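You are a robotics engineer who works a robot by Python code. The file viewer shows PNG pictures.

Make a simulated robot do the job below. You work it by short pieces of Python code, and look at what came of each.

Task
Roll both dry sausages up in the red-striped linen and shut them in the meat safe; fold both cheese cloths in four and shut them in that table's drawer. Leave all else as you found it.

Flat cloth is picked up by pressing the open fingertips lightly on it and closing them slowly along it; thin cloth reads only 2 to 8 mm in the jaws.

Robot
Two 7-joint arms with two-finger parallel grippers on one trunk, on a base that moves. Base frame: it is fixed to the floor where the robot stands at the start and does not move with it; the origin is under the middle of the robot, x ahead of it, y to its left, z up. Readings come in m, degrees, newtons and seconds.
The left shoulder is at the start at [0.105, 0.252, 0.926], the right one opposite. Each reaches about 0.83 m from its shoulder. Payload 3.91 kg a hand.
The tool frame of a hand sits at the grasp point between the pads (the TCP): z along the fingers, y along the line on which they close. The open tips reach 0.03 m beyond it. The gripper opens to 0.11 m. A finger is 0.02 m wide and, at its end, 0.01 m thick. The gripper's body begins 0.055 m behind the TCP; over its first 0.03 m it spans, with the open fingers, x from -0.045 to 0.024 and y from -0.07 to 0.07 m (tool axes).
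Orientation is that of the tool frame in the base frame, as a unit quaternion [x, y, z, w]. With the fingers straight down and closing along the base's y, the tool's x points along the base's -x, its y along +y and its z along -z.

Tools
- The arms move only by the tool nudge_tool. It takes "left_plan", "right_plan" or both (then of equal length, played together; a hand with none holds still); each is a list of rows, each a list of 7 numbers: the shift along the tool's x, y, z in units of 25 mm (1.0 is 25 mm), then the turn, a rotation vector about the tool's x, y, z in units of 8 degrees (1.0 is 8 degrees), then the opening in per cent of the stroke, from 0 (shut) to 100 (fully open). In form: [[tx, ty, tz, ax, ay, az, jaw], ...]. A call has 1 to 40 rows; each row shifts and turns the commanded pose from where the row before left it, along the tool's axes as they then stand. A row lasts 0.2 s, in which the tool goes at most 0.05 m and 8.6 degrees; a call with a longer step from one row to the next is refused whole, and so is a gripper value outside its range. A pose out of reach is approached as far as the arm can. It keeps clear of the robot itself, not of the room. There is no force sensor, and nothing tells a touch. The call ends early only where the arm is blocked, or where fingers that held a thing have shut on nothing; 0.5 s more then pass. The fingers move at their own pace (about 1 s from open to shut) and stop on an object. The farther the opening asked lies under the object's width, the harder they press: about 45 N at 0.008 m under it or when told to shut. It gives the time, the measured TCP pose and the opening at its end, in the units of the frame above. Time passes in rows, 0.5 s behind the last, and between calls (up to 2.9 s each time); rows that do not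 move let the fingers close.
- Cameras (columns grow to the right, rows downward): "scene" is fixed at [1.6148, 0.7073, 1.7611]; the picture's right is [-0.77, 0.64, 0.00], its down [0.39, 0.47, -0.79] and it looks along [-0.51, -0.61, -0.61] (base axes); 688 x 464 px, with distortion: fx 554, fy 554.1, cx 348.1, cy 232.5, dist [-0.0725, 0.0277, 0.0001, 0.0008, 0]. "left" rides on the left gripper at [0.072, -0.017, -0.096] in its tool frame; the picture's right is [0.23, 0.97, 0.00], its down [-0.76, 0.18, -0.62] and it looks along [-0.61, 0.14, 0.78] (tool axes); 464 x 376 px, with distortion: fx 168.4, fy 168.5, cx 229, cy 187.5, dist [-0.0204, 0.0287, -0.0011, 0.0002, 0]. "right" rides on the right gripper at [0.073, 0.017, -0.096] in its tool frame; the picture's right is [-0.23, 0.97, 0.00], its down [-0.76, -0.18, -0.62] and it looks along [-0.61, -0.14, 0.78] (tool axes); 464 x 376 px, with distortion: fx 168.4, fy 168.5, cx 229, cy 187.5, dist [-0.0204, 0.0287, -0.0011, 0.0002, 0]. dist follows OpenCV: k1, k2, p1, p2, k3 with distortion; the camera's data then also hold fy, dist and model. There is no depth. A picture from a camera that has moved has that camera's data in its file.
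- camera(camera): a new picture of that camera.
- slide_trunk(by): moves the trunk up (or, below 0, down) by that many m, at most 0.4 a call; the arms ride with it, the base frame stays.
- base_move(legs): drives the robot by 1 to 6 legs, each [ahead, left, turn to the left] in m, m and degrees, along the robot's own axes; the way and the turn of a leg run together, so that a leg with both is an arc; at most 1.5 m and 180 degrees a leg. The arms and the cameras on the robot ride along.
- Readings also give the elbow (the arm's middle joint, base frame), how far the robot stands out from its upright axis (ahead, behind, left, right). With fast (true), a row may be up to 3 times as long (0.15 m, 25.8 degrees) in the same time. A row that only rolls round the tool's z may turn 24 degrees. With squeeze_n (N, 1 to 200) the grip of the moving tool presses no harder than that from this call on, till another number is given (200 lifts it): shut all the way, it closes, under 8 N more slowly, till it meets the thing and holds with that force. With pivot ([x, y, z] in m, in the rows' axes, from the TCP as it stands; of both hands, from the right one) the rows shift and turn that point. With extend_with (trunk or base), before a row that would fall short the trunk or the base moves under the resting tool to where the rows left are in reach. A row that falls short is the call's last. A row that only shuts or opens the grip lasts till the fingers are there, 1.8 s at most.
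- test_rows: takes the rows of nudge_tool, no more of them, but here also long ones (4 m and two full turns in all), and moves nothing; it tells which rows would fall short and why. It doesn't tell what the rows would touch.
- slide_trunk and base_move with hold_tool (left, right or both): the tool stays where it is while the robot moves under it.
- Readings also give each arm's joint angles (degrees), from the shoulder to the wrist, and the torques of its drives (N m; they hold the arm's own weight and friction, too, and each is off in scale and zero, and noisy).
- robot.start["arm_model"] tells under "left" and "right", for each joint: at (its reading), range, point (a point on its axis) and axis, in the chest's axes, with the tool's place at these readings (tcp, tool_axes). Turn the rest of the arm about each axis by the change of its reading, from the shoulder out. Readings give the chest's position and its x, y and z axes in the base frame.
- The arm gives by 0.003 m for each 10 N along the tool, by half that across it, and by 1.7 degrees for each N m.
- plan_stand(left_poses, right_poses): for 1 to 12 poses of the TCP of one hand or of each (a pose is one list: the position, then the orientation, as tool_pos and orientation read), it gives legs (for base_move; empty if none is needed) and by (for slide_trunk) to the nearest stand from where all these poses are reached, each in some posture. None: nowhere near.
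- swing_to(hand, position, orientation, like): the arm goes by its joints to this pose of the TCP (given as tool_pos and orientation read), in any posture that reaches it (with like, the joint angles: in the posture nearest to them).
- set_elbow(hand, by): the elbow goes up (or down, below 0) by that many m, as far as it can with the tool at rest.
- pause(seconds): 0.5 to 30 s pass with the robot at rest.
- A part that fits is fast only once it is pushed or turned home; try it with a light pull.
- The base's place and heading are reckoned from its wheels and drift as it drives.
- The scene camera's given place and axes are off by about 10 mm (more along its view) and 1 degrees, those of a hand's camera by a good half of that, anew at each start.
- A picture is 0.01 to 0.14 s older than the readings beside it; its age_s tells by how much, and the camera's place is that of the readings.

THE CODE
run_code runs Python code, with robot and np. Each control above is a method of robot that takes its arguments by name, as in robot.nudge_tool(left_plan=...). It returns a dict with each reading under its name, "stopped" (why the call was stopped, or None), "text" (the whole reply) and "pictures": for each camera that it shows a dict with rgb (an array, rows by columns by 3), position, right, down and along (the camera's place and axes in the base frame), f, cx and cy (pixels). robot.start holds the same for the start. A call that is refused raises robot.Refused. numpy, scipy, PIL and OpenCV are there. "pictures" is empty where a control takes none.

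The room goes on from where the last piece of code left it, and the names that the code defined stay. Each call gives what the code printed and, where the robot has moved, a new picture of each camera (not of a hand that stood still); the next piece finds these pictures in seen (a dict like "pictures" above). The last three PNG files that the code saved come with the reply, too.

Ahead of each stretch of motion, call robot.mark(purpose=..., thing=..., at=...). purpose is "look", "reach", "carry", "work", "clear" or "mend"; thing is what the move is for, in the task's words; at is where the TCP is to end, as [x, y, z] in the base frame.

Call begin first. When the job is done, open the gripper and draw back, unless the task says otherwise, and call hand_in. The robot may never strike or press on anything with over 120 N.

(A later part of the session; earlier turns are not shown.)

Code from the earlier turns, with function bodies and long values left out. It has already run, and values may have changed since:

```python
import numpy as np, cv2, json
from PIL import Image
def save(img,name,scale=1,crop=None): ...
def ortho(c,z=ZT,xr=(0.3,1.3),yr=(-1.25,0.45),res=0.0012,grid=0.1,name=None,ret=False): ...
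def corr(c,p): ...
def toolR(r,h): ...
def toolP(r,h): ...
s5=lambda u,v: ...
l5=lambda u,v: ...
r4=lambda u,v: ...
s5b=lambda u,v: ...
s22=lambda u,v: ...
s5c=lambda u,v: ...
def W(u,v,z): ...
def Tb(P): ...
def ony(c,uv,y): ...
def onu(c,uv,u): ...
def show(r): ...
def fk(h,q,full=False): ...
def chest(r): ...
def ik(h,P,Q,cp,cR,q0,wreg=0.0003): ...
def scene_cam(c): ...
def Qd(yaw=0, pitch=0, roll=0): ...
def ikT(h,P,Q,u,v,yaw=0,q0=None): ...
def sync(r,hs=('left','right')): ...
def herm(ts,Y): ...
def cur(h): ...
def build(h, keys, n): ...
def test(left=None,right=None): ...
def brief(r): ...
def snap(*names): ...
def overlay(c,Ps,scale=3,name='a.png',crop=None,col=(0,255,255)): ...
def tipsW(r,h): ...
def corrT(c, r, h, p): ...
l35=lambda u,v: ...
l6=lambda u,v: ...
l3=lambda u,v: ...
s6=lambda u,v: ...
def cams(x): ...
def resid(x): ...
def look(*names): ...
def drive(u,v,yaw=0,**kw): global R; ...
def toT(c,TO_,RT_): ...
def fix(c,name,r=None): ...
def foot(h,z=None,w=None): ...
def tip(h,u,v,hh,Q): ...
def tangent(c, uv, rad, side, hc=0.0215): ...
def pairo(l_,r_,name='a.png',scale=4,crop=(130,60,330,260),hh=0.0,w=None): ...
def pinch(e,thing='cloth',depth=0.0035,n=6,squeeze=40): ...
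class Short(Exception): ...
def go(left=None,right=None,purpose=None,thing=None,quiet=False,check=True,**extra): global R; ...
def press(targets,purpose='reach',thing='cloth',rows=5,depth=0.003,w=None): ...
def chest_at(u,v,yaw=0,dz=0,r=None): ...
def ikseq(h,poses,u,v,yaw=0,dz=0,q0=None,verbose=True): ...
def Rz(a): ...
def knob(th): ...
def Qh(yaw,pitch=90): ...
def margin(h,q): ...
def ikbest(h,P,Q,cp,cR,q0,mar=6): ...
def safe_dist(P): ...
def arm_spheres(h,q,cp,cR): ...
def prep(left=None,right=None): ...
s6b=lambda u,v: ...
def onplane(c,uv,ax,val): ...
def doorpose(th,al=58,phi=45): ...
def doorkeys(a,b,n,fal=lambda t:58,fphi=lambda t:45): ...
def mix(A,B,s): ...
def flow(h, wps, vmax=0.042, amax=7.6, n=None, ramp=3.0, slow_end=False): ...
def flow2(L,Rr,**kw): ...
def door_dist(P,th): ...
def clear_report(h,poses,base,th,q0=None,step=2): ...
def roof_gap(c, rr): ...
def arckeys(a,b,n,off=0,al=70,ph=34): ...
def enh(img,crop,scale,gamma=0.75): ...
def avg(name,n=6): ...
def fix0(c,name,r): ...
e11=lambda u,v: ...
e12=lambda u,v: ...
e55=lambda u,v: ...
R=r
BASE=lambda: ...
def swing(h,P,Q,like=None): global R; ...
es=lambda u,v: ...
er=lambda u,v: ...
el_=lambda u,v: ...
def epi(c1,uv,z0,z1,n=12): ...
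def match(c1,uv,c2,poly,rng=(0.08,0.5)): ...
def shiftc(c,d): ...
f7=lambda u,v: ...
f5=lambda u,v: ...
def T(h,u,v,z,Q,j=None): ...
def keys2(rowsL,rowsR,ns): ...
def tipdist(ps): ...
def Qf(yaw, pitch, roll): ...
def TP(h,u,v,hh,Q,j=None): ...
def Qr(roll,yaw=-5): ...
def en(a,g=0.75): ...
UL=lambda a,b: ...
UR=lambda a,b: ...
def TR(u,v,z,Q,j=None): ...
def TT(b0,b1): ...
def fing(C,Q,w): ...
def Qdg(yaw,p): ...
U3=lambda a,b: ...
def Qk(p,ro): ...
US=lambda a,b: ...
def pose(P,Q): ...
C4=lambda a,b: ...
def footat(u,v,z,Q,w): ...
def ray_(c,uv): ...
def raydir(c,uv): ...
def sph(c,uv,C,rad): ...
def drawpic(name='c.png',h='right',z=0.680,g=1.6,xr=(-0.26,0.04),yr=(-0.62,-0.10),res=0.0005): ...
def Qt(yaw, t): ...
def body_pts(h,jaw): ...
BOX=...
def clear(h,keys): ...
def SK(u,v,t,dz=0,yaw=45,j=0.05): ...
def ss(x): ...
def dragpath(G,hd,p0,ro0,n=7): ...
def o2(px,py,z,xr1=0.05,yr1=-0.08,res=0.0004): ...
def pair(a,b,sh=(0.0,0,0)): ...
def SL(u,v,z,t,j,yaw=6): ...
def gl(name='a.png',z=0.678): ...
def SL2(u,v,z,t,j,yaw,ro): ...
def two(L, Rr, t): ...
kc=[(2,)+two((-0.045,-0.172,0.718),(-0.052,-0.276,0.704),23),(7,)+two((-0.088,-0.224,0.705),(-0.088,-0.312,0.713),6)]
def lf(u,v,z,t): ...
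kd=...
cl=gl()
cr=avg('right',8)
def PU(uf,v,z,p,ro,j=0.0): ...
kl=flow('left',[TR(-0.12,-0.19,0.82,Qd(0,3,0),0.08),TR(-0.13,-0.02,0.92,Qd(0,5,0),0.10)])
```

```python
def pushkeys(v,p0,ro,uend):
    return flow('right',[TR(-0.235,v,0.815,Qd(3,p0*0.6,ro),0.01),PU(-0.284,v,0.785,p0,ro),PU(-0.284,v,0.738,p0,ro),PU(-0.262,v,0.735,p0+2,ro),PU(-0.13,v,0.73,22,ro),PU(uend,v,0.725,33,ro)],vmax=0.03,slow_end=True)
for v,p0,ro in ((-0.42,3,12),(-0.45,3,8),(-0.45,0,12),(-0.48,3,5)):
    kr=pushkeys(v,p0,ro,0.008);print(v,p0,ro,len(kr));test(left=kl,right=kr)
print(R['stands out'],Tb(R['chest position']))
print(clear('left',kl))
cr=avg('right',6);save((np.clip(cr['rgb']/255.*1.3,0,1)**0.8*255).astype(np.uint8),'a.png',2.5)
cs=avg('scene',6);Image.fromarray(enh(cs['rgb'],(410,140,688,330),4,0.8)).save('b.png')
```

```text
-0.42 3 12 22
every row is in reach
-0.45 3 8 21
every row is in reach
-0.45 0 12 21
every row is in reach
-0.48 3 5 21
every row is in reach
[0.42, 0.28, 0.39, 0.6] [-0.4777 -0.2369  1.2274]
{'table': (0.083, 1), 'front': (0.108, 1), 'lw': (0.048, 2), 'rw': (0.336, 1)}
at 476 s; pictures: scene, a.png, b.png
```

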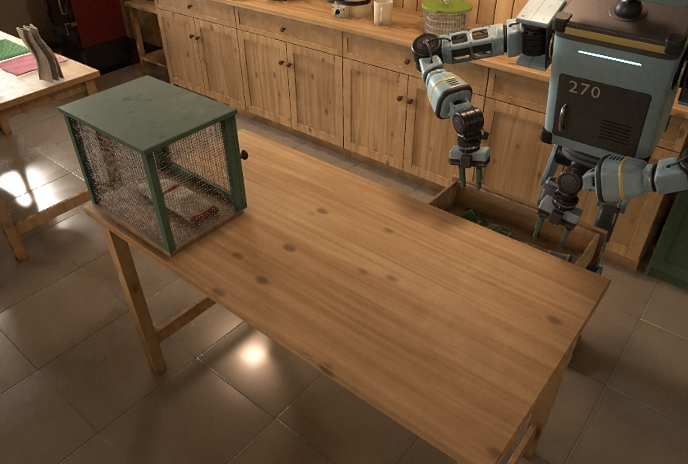

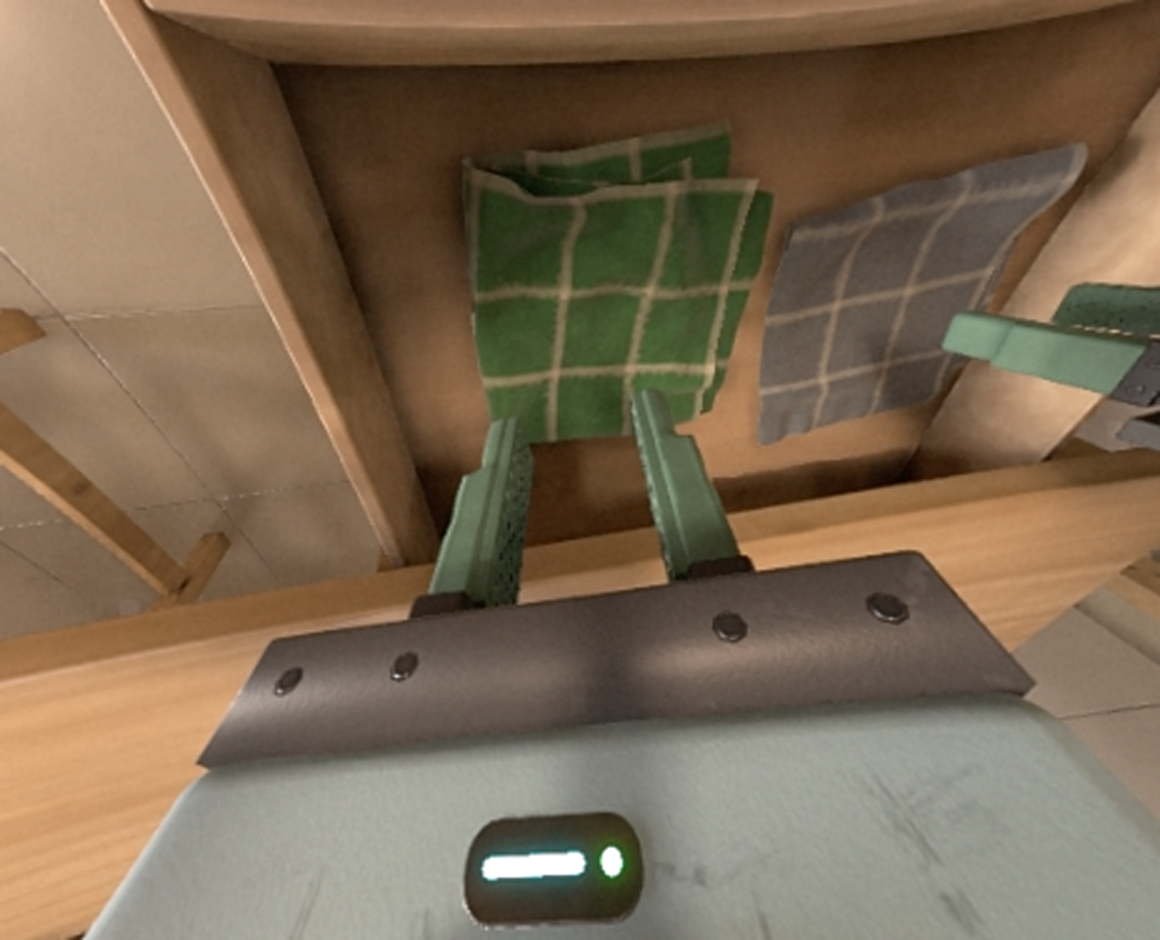

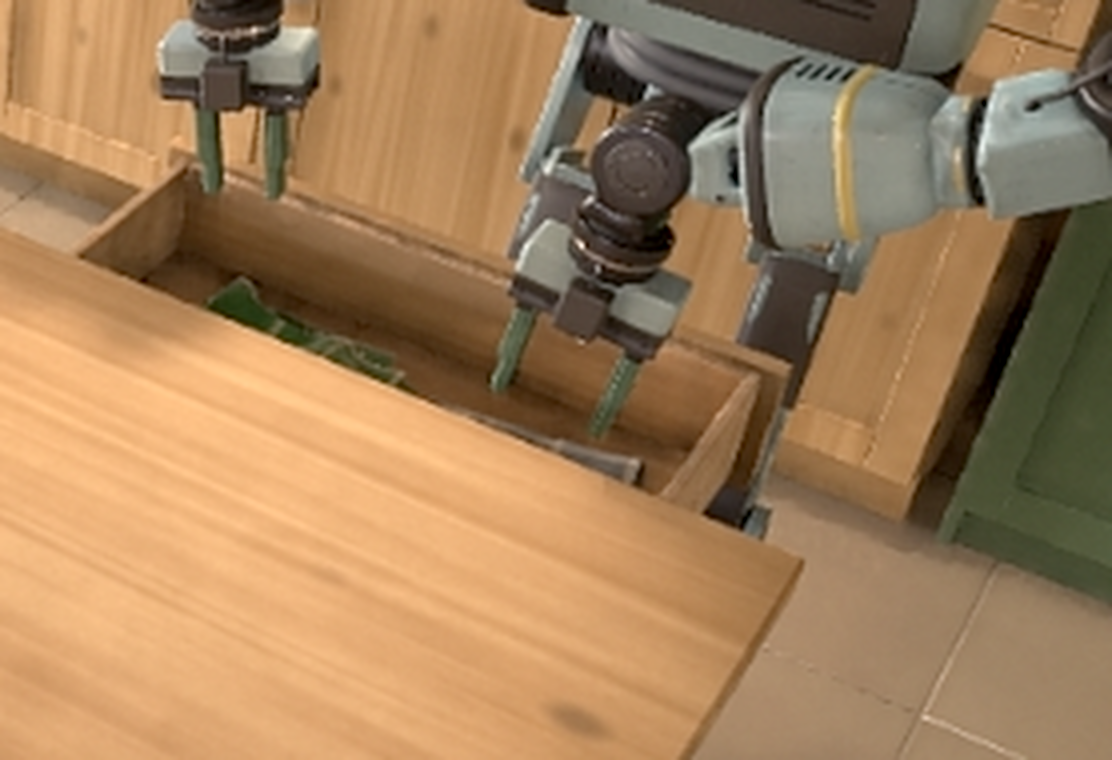

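```python
v,p0,ro=-0.43,3,10
kr=flow('right',[TR(-0.235,-0.45,0.815,Qd(3,2,ro),0.015),PU(-0.286,v,0.788,p0,ro,0.012),PU(-0.286,v,0.740,p0,ro,0.012)],vmax=0.032)
kl=flow('left',[TR(-0.12,-0.19,0.82,Qd(0,3,0),0.08),TR(-0.13,-0.02,0.92,Qd(0,5,0),0.10)])
print(clear('right',kr))
robot.mark(purpose='reach',thing='drawer',at=[float(a) for a in W(*kr[-1][1])])
r=go(left=kl,right=kr)
cr=avg('right',6);save((np.clip(cr['rgb']/255.*1.3,0,1)**0.8*255).astype(np.uint8),'a.png',2.5)
```

```text
{'table': (0.118, 1), 'front': (0.017, 8), 'lw': (0.288, 10), 'rw': (0.097, 1)}
stopped: None t 478.5
left [-0.1325 -0.0202  0.9504] err [ 0.0001 -0.0002  0.0005] 0.1 jaw 0.1 q [107.1, 53.2, -107.8, 130.8, -106.1, 75.8, -100.4] tq [16.03, -0.17, 8.92, 0.52, -0.2, 0.1, -0.06] elbow [-0.24  0.27  1.22]
right [-0.2956 -0.4349  0.7691] err [ 0.001   0.0003 -0.0004] 0.2 jaw 0.0116 q [61.0, 57.6, -106.9, 134.0, -151.9, 62.8, -88.3] tq [8.42, 4.78, 5.38, 7.54, -0.13, -0.18, 0.03] elbow [-0.32 -0.75  1.07]
base [-0.487  -0.2372] 0.3 trunk [-0.476, 0.039]
at 478 s; pictures: scene, right, left, a.png
```

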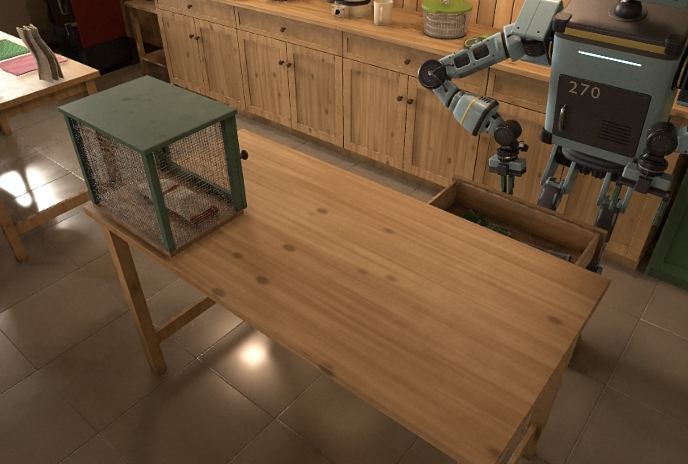

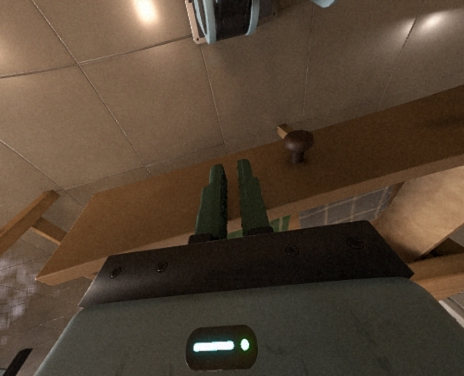

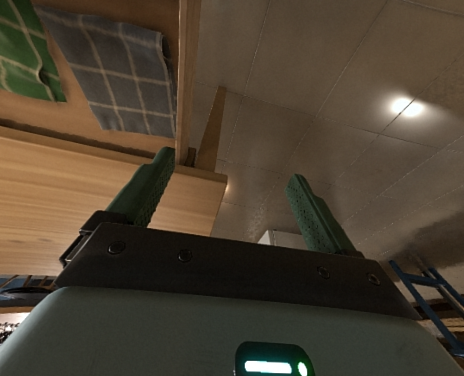

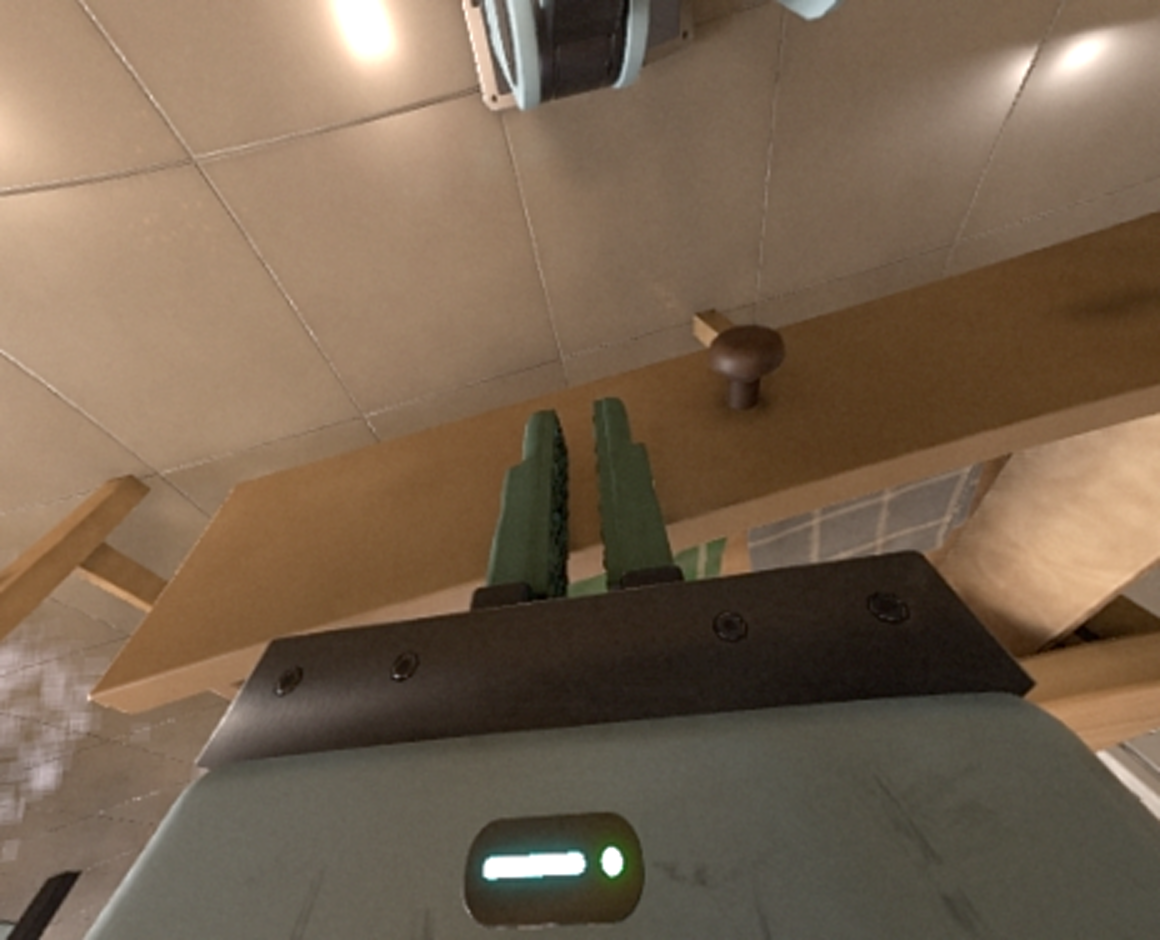

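```python
kr=flow('right',[PU(-0.264,v,0.737,5,ro,0.012),PU(-0.14,v,0.731,21,8,0.012),PU(-0.022,v,0.726,33,6,0.012)],vmax=0.026,ramp=4,slow_end=True)
print(len(kr),clear('right',kr[-6:]+[(99,)+PU(0.012,v,0.725,35,6,0.012)]))
r=go(right=kr,purpose='work',thing='drawer')
cr=avg('right',6);save((np.clip(cr['rgb']/255.*1.5,0,1)**0.8*255).astype(np.uint8),'a.png',2.5)
cl=avg('left',6);save(cl['rgb'],'b.png',2.5)
```

```text
15 {'table': (0.008, 99), 'front': (0.033, 10), 'lw': (0.269, 99), 'rw': (0.103, 10)}
Traceback (most recent call last):
  File "code238", line 3, in <module>
    r=go(right=kr,purpose='work',thing='drawer')
  File "code32", line 9, in go
    if 'every row is in reach' not in t['text']: raise Short(t['text'][:900])
                                                 ^^^^^^^^^^^^^^^^^^^^^^^^^^^^
Short: right hand would fall short: row 13 (row 13: joint 5 at its end (1 is at the shoulder); short by 0.004 m and 1.0 degrees; another posture of the arm reaches the last pose; with extend_with the robot looks for a place from which the rows are in reach)
at 478 s; pictures: scene
```

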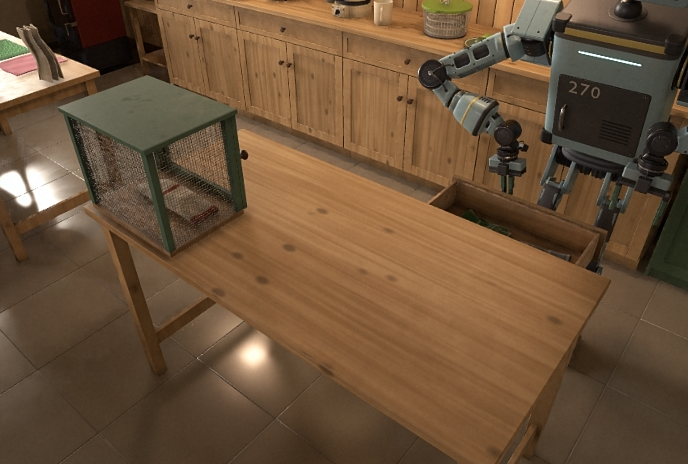

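```python
def dense(jaw):
    ps=[[x,y,-0.055] for x in np.linspace(-0.045,0.024,15) for y in np.linspace(-0.055,0.055,12)]
    ps+=[[-0.045,y,z] for z in np.linspace(-0.055,-0.115,10) for y in np.linspace(-0.057,0.057,12)]
    ps+=[[-0.011,y,z] for z in np.linspace(0.03,-0.055,30) for y in(-jaw/2-0.015,0,jaw/2+0.015)]
    return np.array(ps)
def ctab(k):
    pts=k[0]+dense(0.012)@k[1].T;lo,hi=BOX['table'];return round(float(np.linalg.norm(np.maximum(0,np.maximum(np.array(lo)-pts,pts-np.array(hi))),axis=1).min()),4)
for p in (30,35,40):
    for ro_ in (10,20):
        print(p,ro_,[ctab(PU(0.005,v,z,p,ro_,0.012)) for z in(0.715,0.725,0.735,0.742)])
for p,ro_,yw in ((33,14,0),(35,20,0),(38,24,0),(40,28,0)):
    kr=flow('right',[PU(-0.264,v,0.737,5,ro,0.012),PU(-0.14,v,0.735,p*0.6,(ro+ro_)/2+2,0.012),PU(-0.022,v,0.733,p,ro_,0.012)],vmax=0.026,ramp=4,slow_end=True)
    print(p,ro_);test(right=kr+[(len(kr)+4,)+PU(0.012,v,0.733,p,ro_,0.012)])
```

```text
30 10 [0.0, 0.003, 0.0, 0.0]
30 20 [0.0, 0.0, 0.0, 0.0]
35 10 [0.0063, 0.0056, 0.0005, 0.0]
35 20 [0.0063, 0.0044, 0.0, 0.0]
40 10 [0.0141, 0.008, 0.0018, 0.0]
40 20 [0.0133, 0.0067, 0.0005, 0.0]
33 14
every row is in reach
35 20
every row is in reach
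38 24
every row is in reach
40 28
every row is in reach
at 478 s; pictures: scene
```

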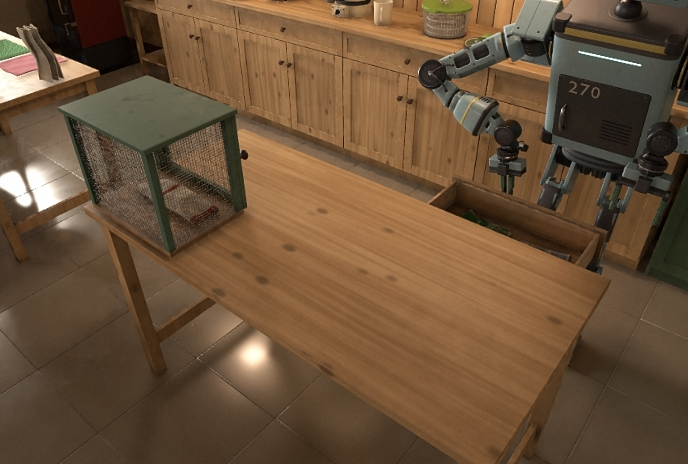

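```python
for p,ro_,z in ((44,28,0.712),(46,32,0.710),(50,36,0.710)):
    kr=flow('right',[PU(-0.274,v,0.716,3,ro,0.012),PU(-0.258,v,z+0.001,5,ro+1,0.012),PU(-0.14,v,z,p*0.56,(ro+ro_)/2+3,0.012),PU(-0.022,v,z,p,ro_,0.012)],vmax=0.026,ramp=3,slow_end=True)
    print(p,ro_,len(kr),ctab(PU(0.005,v,z,p,ro_,0.012)),ctab(PU(0.015,v,z,p,ro_,0.012)),min(ctab(k[1:]) for k in kr));test(right=kr+[(len(kr)+4,)+PU(0.012,v,z,p,ro_,0.012)])
```

```text
44 28 14 0.0171 0.0101 0.0354
every row is in reach
46 32 14 0.0196 0.0131 0.0367
every row is in reach
50 36 14 0.0216 0.016 0.0368
every row is in reach
at 478 s; pictures: scene
```

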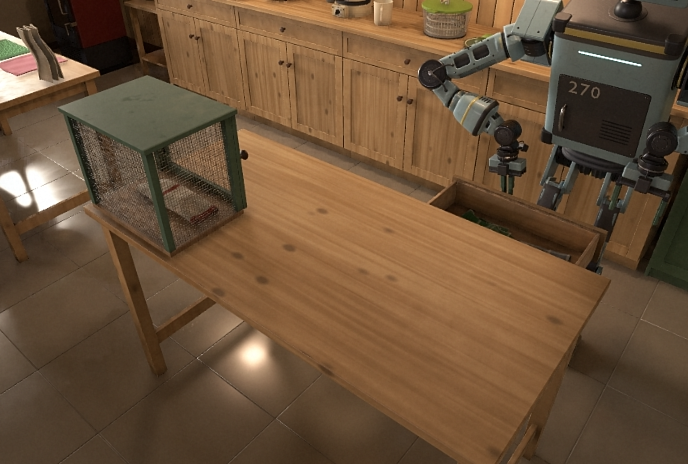

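```python
p,ro_,z=46,32,0.710
kr=flow('right',[PU(-0.274,v,0.716,3,ro,0.012),PU(-0.258,v,z+0.001,5,ro+1,0.012),PU(-0.14,v,z,p*0.56,(ro+ro_)/2+3,0.012),PU(-0.022,v,z,p,ro_,0.012)],vmax=0.022,ramp=4,slow_end=True)
print(len(kr))
r=go(right=kr,purpose='work',thing='drawer')
cr=avg('right',6);save((np.clip(cr['rgb']/255.*1.5,0,1)**0.8*255).astype(np.uint8),'a.png',2.5)
cl=avg('left',6);save(cl['rgb'],'b.png',2.5)
```

```text
17
stopped: None t 482.3
left [-0.1327 -0.02    0.9501] err [-0.0001 -0.      0.0002] 0.2 jaw 0.1 q [107.0, 53.1, -107.9, 130.7, -106.2, 75.8, -100.4] tq [17.12, -0.01, 9.04, 1.06, -0.13, 0.09, -0.06] elbow [-0.24  0.27  1.22]
right [-0.0491 -0.441   0.7272] err [ 0.0007  0.     -0.0005] 0.2 jaw 0.0116 q [13.1, 31.8, -31.0, 97.0, -162.3, 24.1, -129.4] tq [10.83, 4.36, 7.96, 9.01, -0.46, -1.55, -0.02] elbow [-0.45 -0.65  0.93]
base [-0.487  -0.2372] 0.3 trunk [-0.476, 0.039]
at 482 s; pictures: scene, right, a.png, b.png
```

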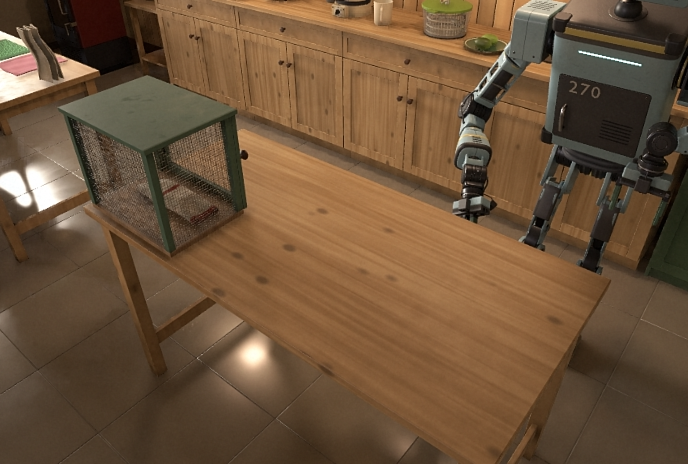

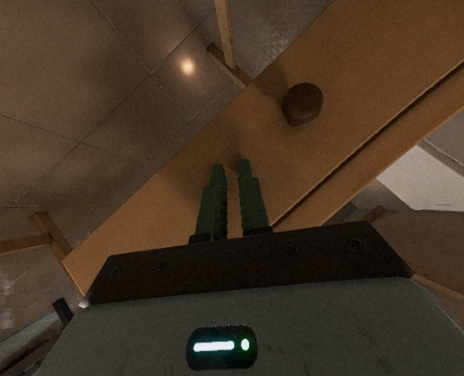

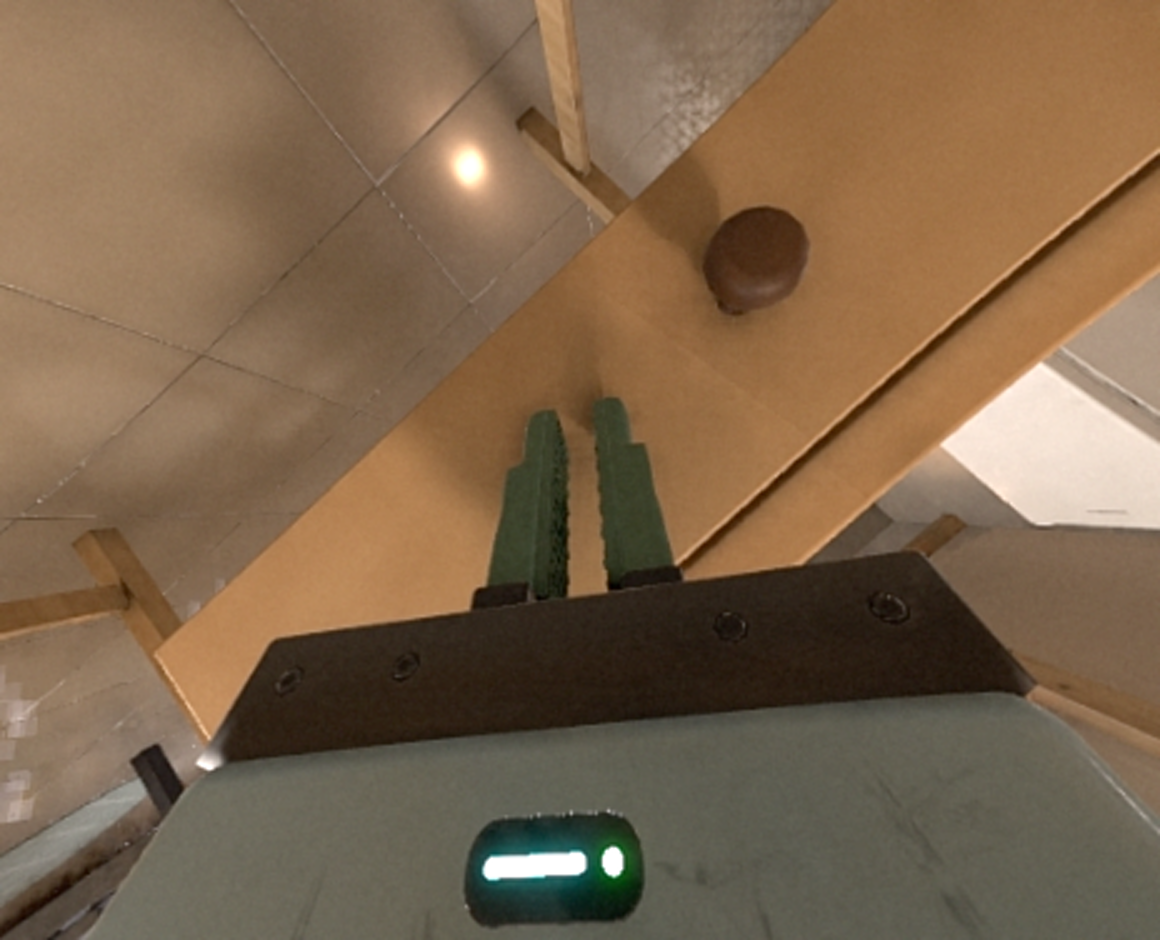

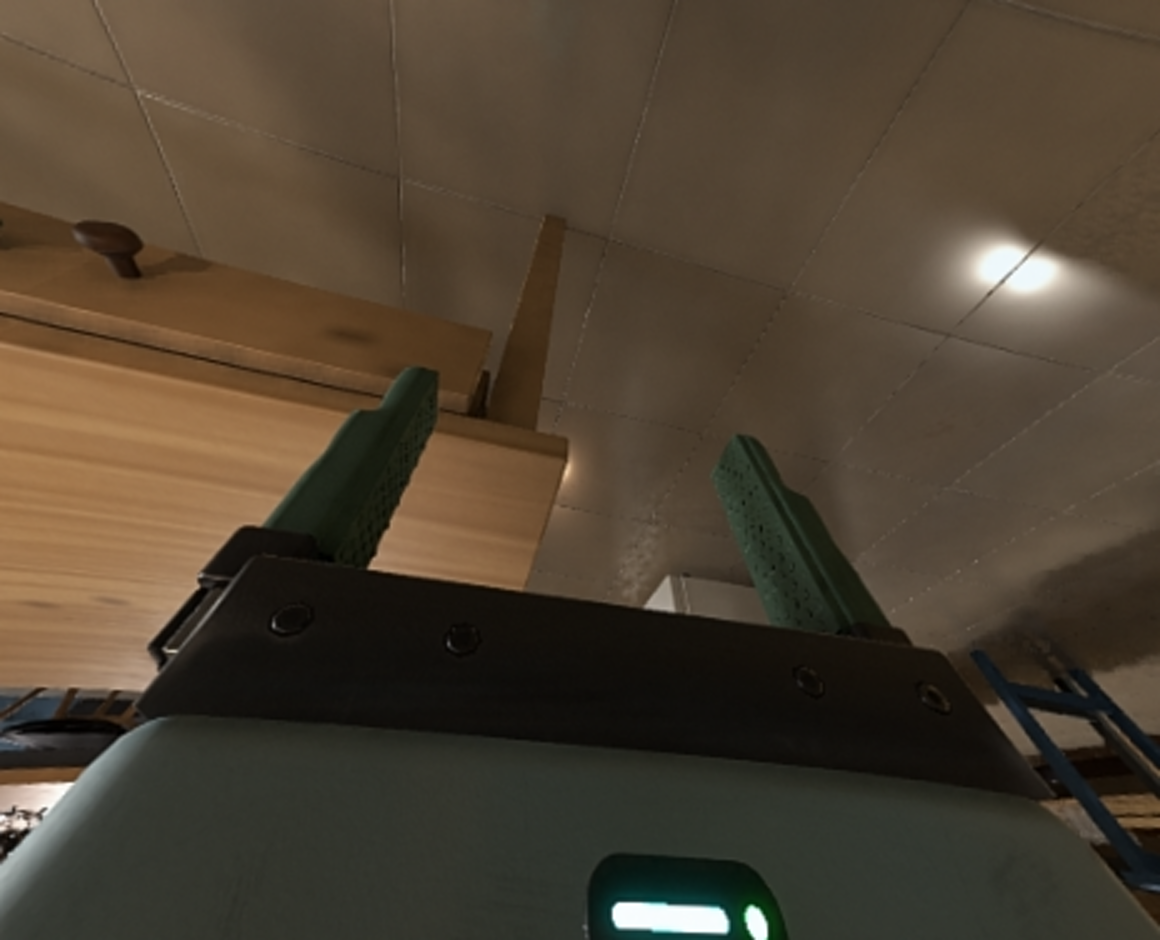

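```python
r=go(right=[(3,)+PU(-0.003,v,z,p,ro_,0.012),(6,)+PU(0.006,v,z,p,ro_,0.012)],purpose='work',thing='drawer')
cl=avg('left',6);Image.fromarray(enh(cl['rgb'],(0,60,260,220),5,0.7)).save('b.png')
```

```text
stopped: None t 483.8
left [-0.1336 -0.0204  0.9506] err [-0.0009 -0.0004  0.0007] 0.2 jaw 0.1 q [106.9, 53.1, -107.9, 130.6, -106.2, 75.7, -100.4] tq [16.01, -0.43, 8.35, 0.53, -0.27, -0.07, -0.11] elbow [-0.24  0.27  1.22]
right [-0.0251 -0.4412  0.7276] err [-0.0033 -0.0002 -0.0001] 0.2 jaw 0.0116 q [15.9, 28.6, -28.7, 93.0, -155.2, 25.7, -138.5] tq [15.39, 3.43, 8.72, 9.8, -0.6, -2.19, 0.0] elbow [-0.43 -0.63  0.92]
base [-0.4871 -0.2373] 0.3 trunk [-0.476, 0.039]
at 484 s; pictures: scene, right, b.png
```

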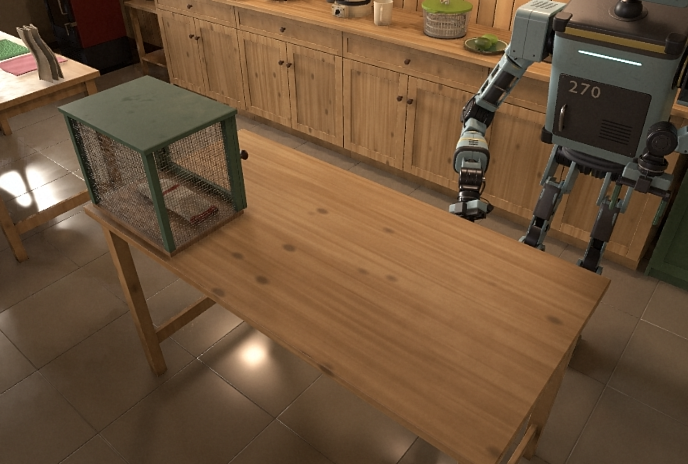

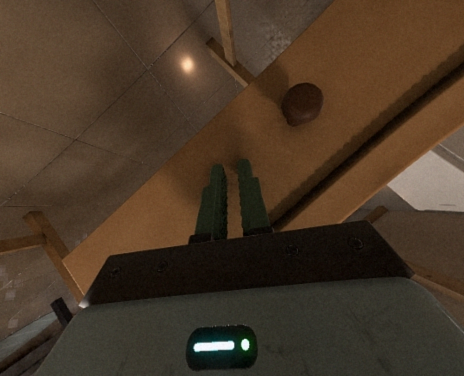

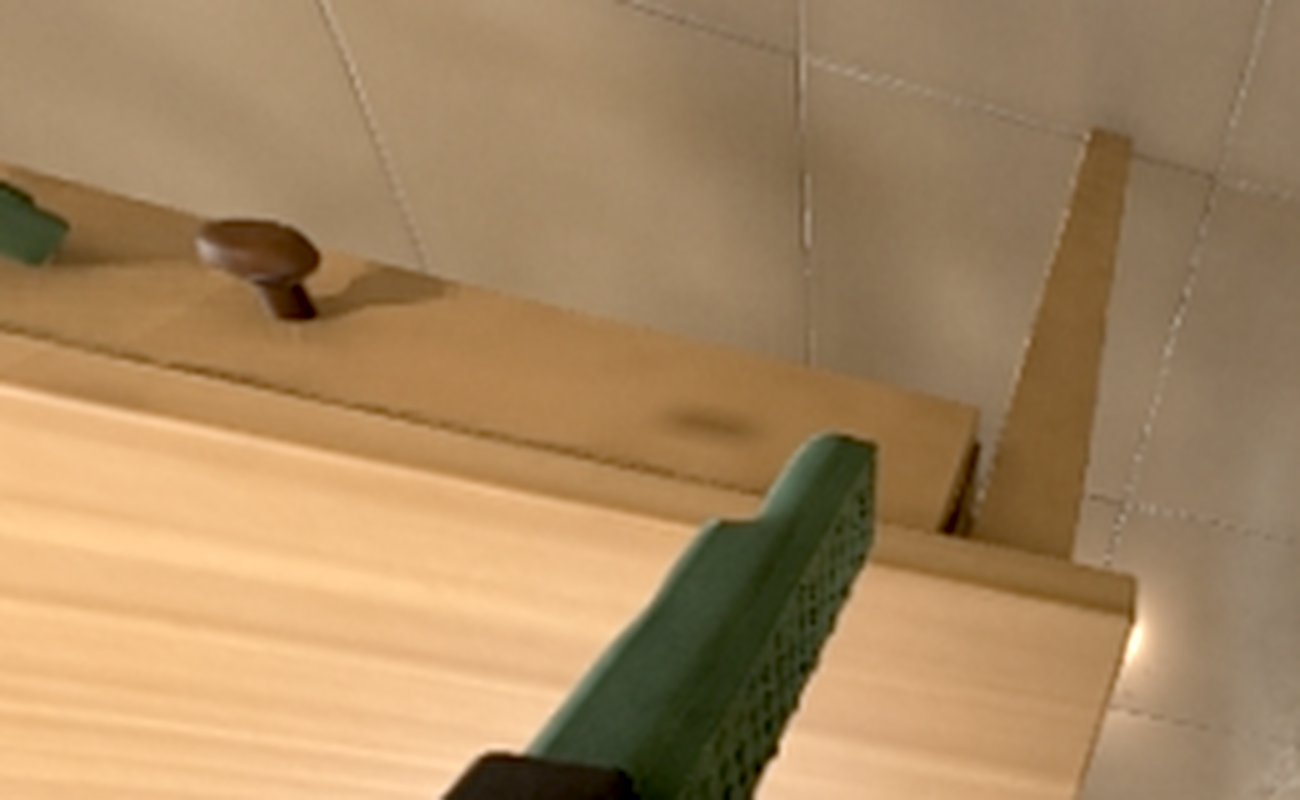

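```python
kr=flow('right',[PU(-0.035,v-0.005,0.716,44,30,0.014),TR(-0.11,-0.46,0.76,Qd(0,28,20),0.06),TR(-0.145,-0.48,0.86,Qd(0,12,8),0.11)],vmax=0.035)
print(len(kr),min(ctab(k[1:]) for k in kr));test(right=kr)
r=go(right=kr,purpose='clear',thing='drawer')
cs=avg('scene',10);save(cs['rgb'],'s.png',2)
cr=avg('right',6);save(cr['rgb'],'r.png',2)
cl=avg('left',6);Image.fromarray(enh(cl['rgb'],(0,60,260,220),5,0.7)).save('b.png')
```

```text
9 0.0257
every row is in reach
stopped: None t 486.0
left [-0.1325 -0.0201  0.9501] err [ 0.0001 -0.0001  0.0002] 0.2 jaw 0.1 q [107.0, 53.1, -107.9, 130.7, -106.1, 75.8, -100.4] tq [16.56, -0.01, 8.8, 0.72, -0.15, -0.01, -0.13] elbow [-0.24  0.27  1.22]
right [-0.1511 -0.4841  0.8887] err [ 0.0002  0.     -0.0004] 0.5 jaw 0.11 q [24.2, 47.9, -26.8, 134.3, -135.5, 94.5, -129.1] tq [10.46, 6.17, 7.55, 5.79, 0.04, -0.17, -0.03] elbow [-0.4  -0.73  0.99]
base [-0.487  -0.2372] 0.3 trunk [-0.476, 0.039]
at 486 s; pictures: scene, right, s.png, r.png, b.png
```

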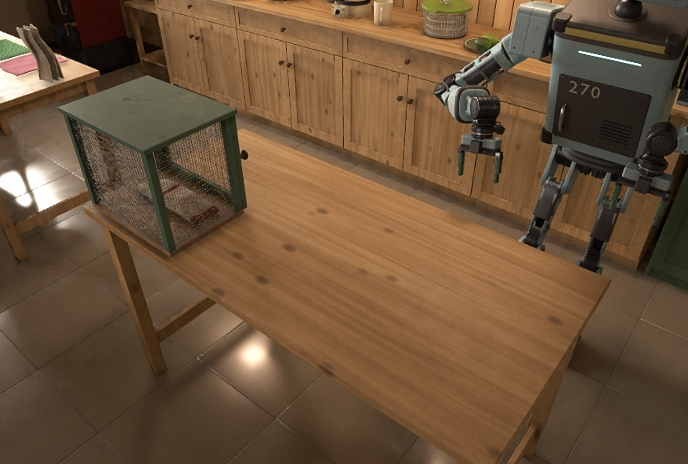

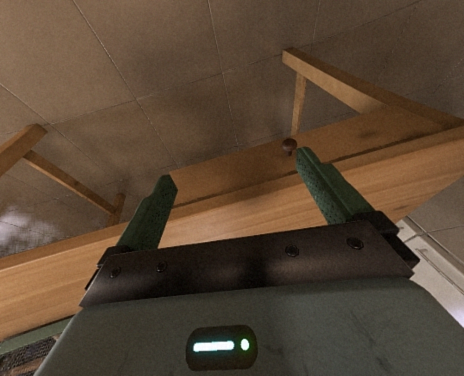

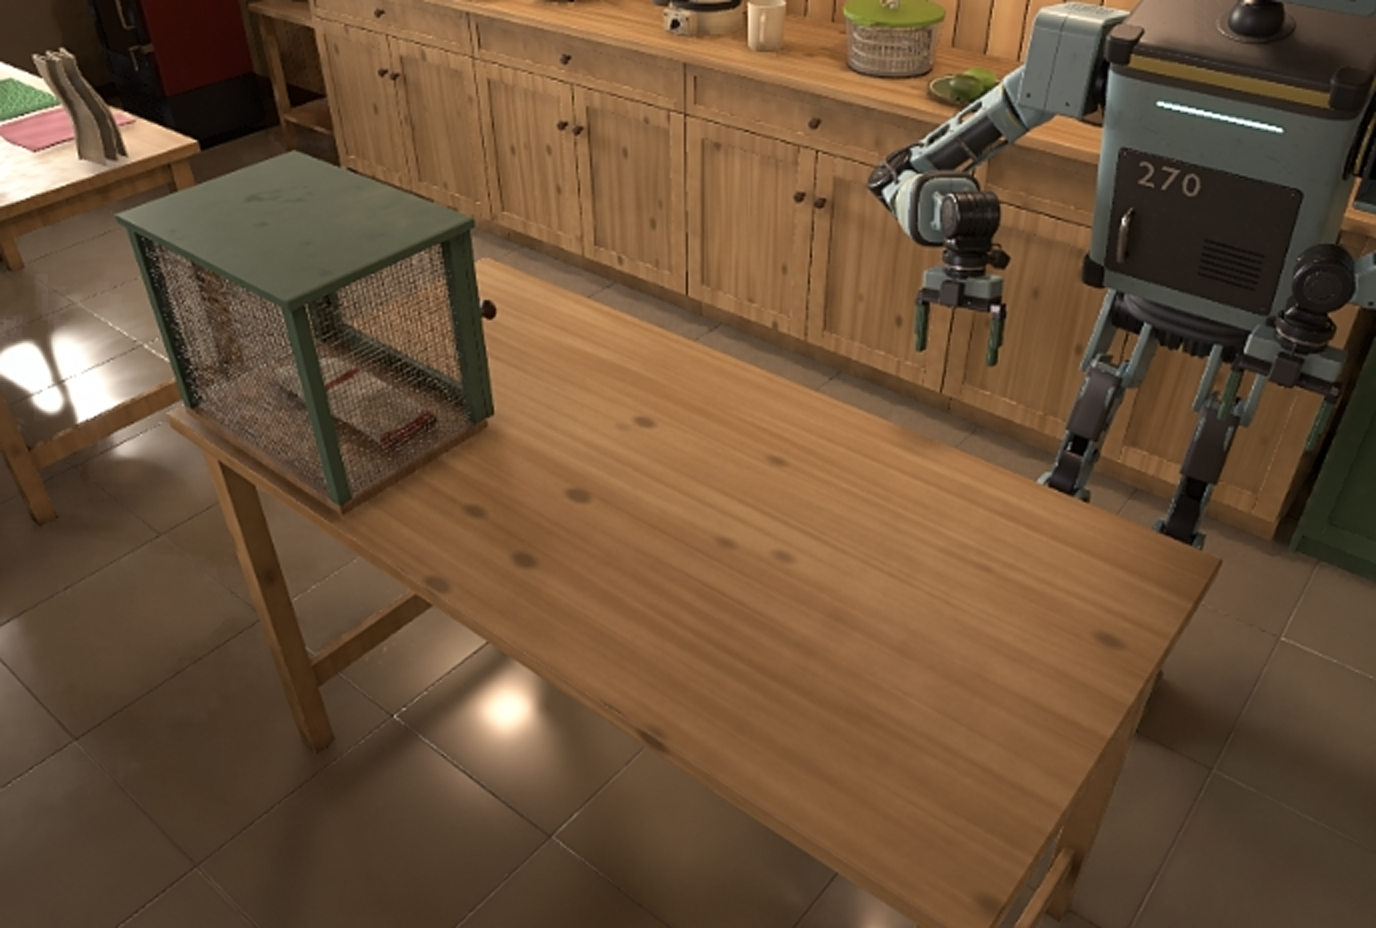

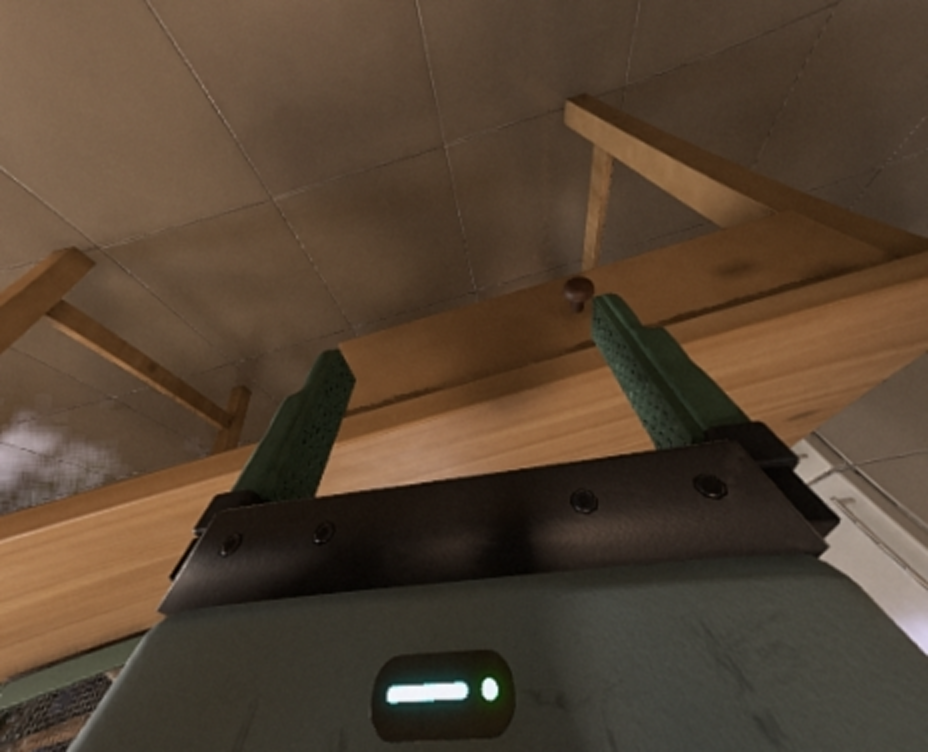

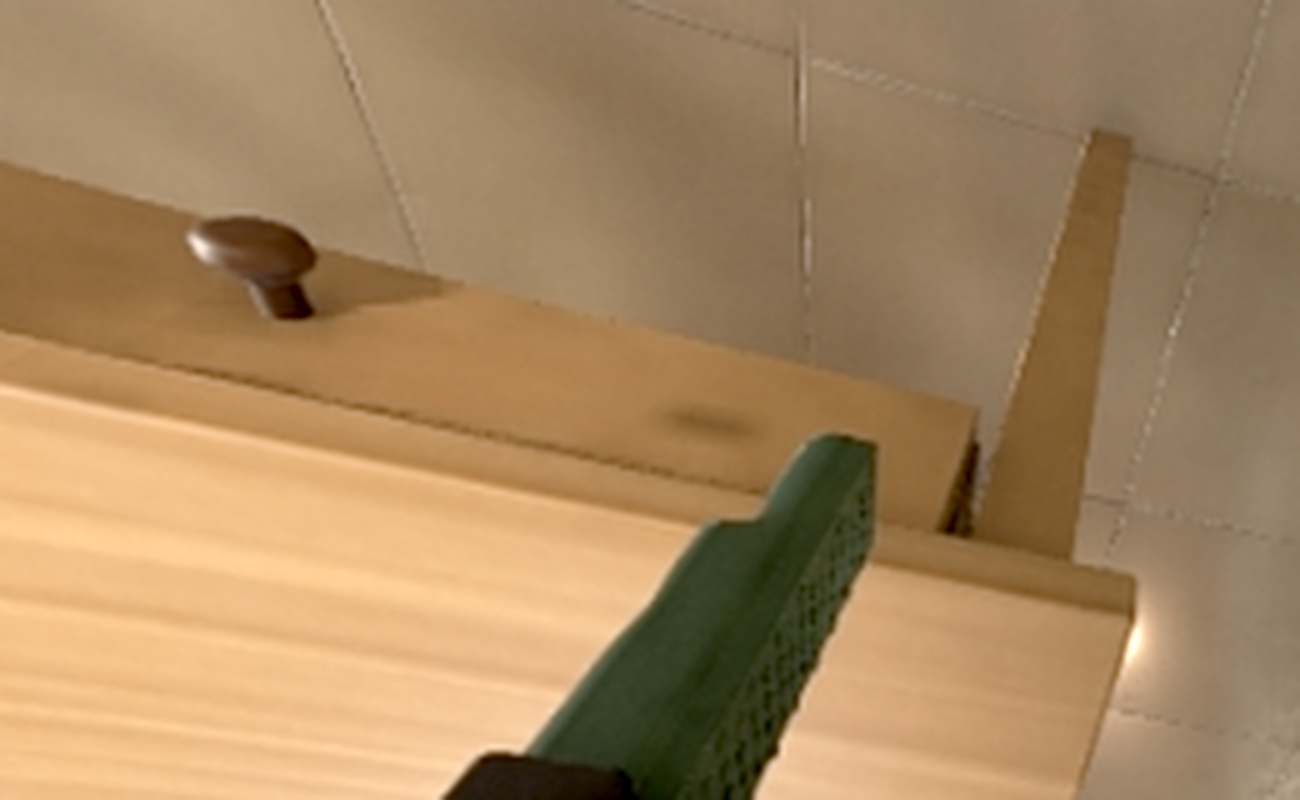

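```python
from PIL import Image
r=robot.camera(camera="scene")
im=Image.fromarray(r["pictures"]["scene"]["rgb"]).resize((1376,928),Image.LANCZOS)
im.save("final_scene.png")
print(r["text"][:1500])
```

```text
taken
at 486 s; pictures: final_scene.png
```

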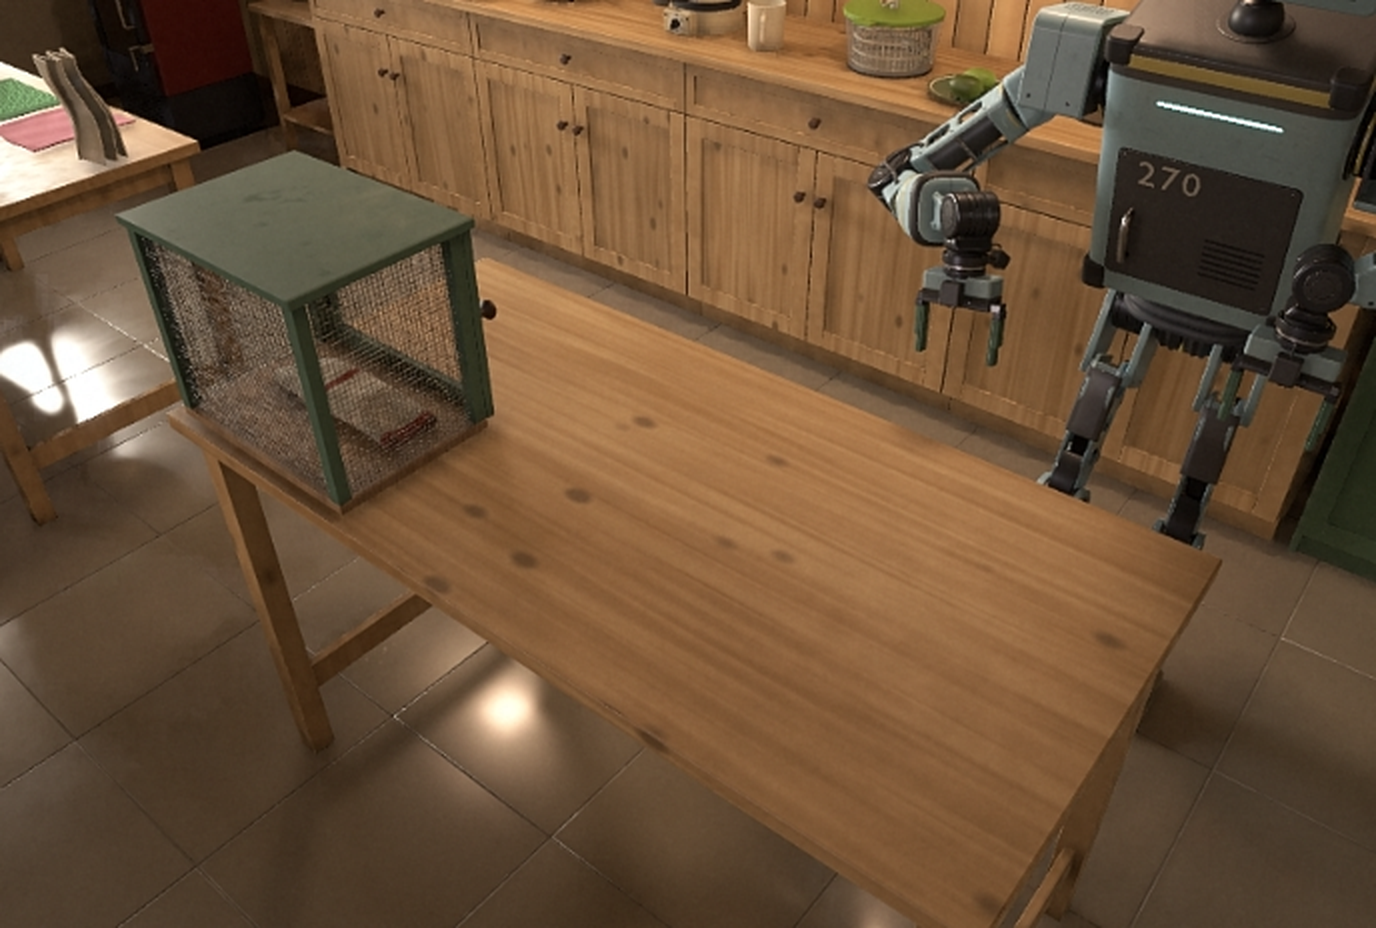

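Request:
hand_in()

```text
Handed in.
```

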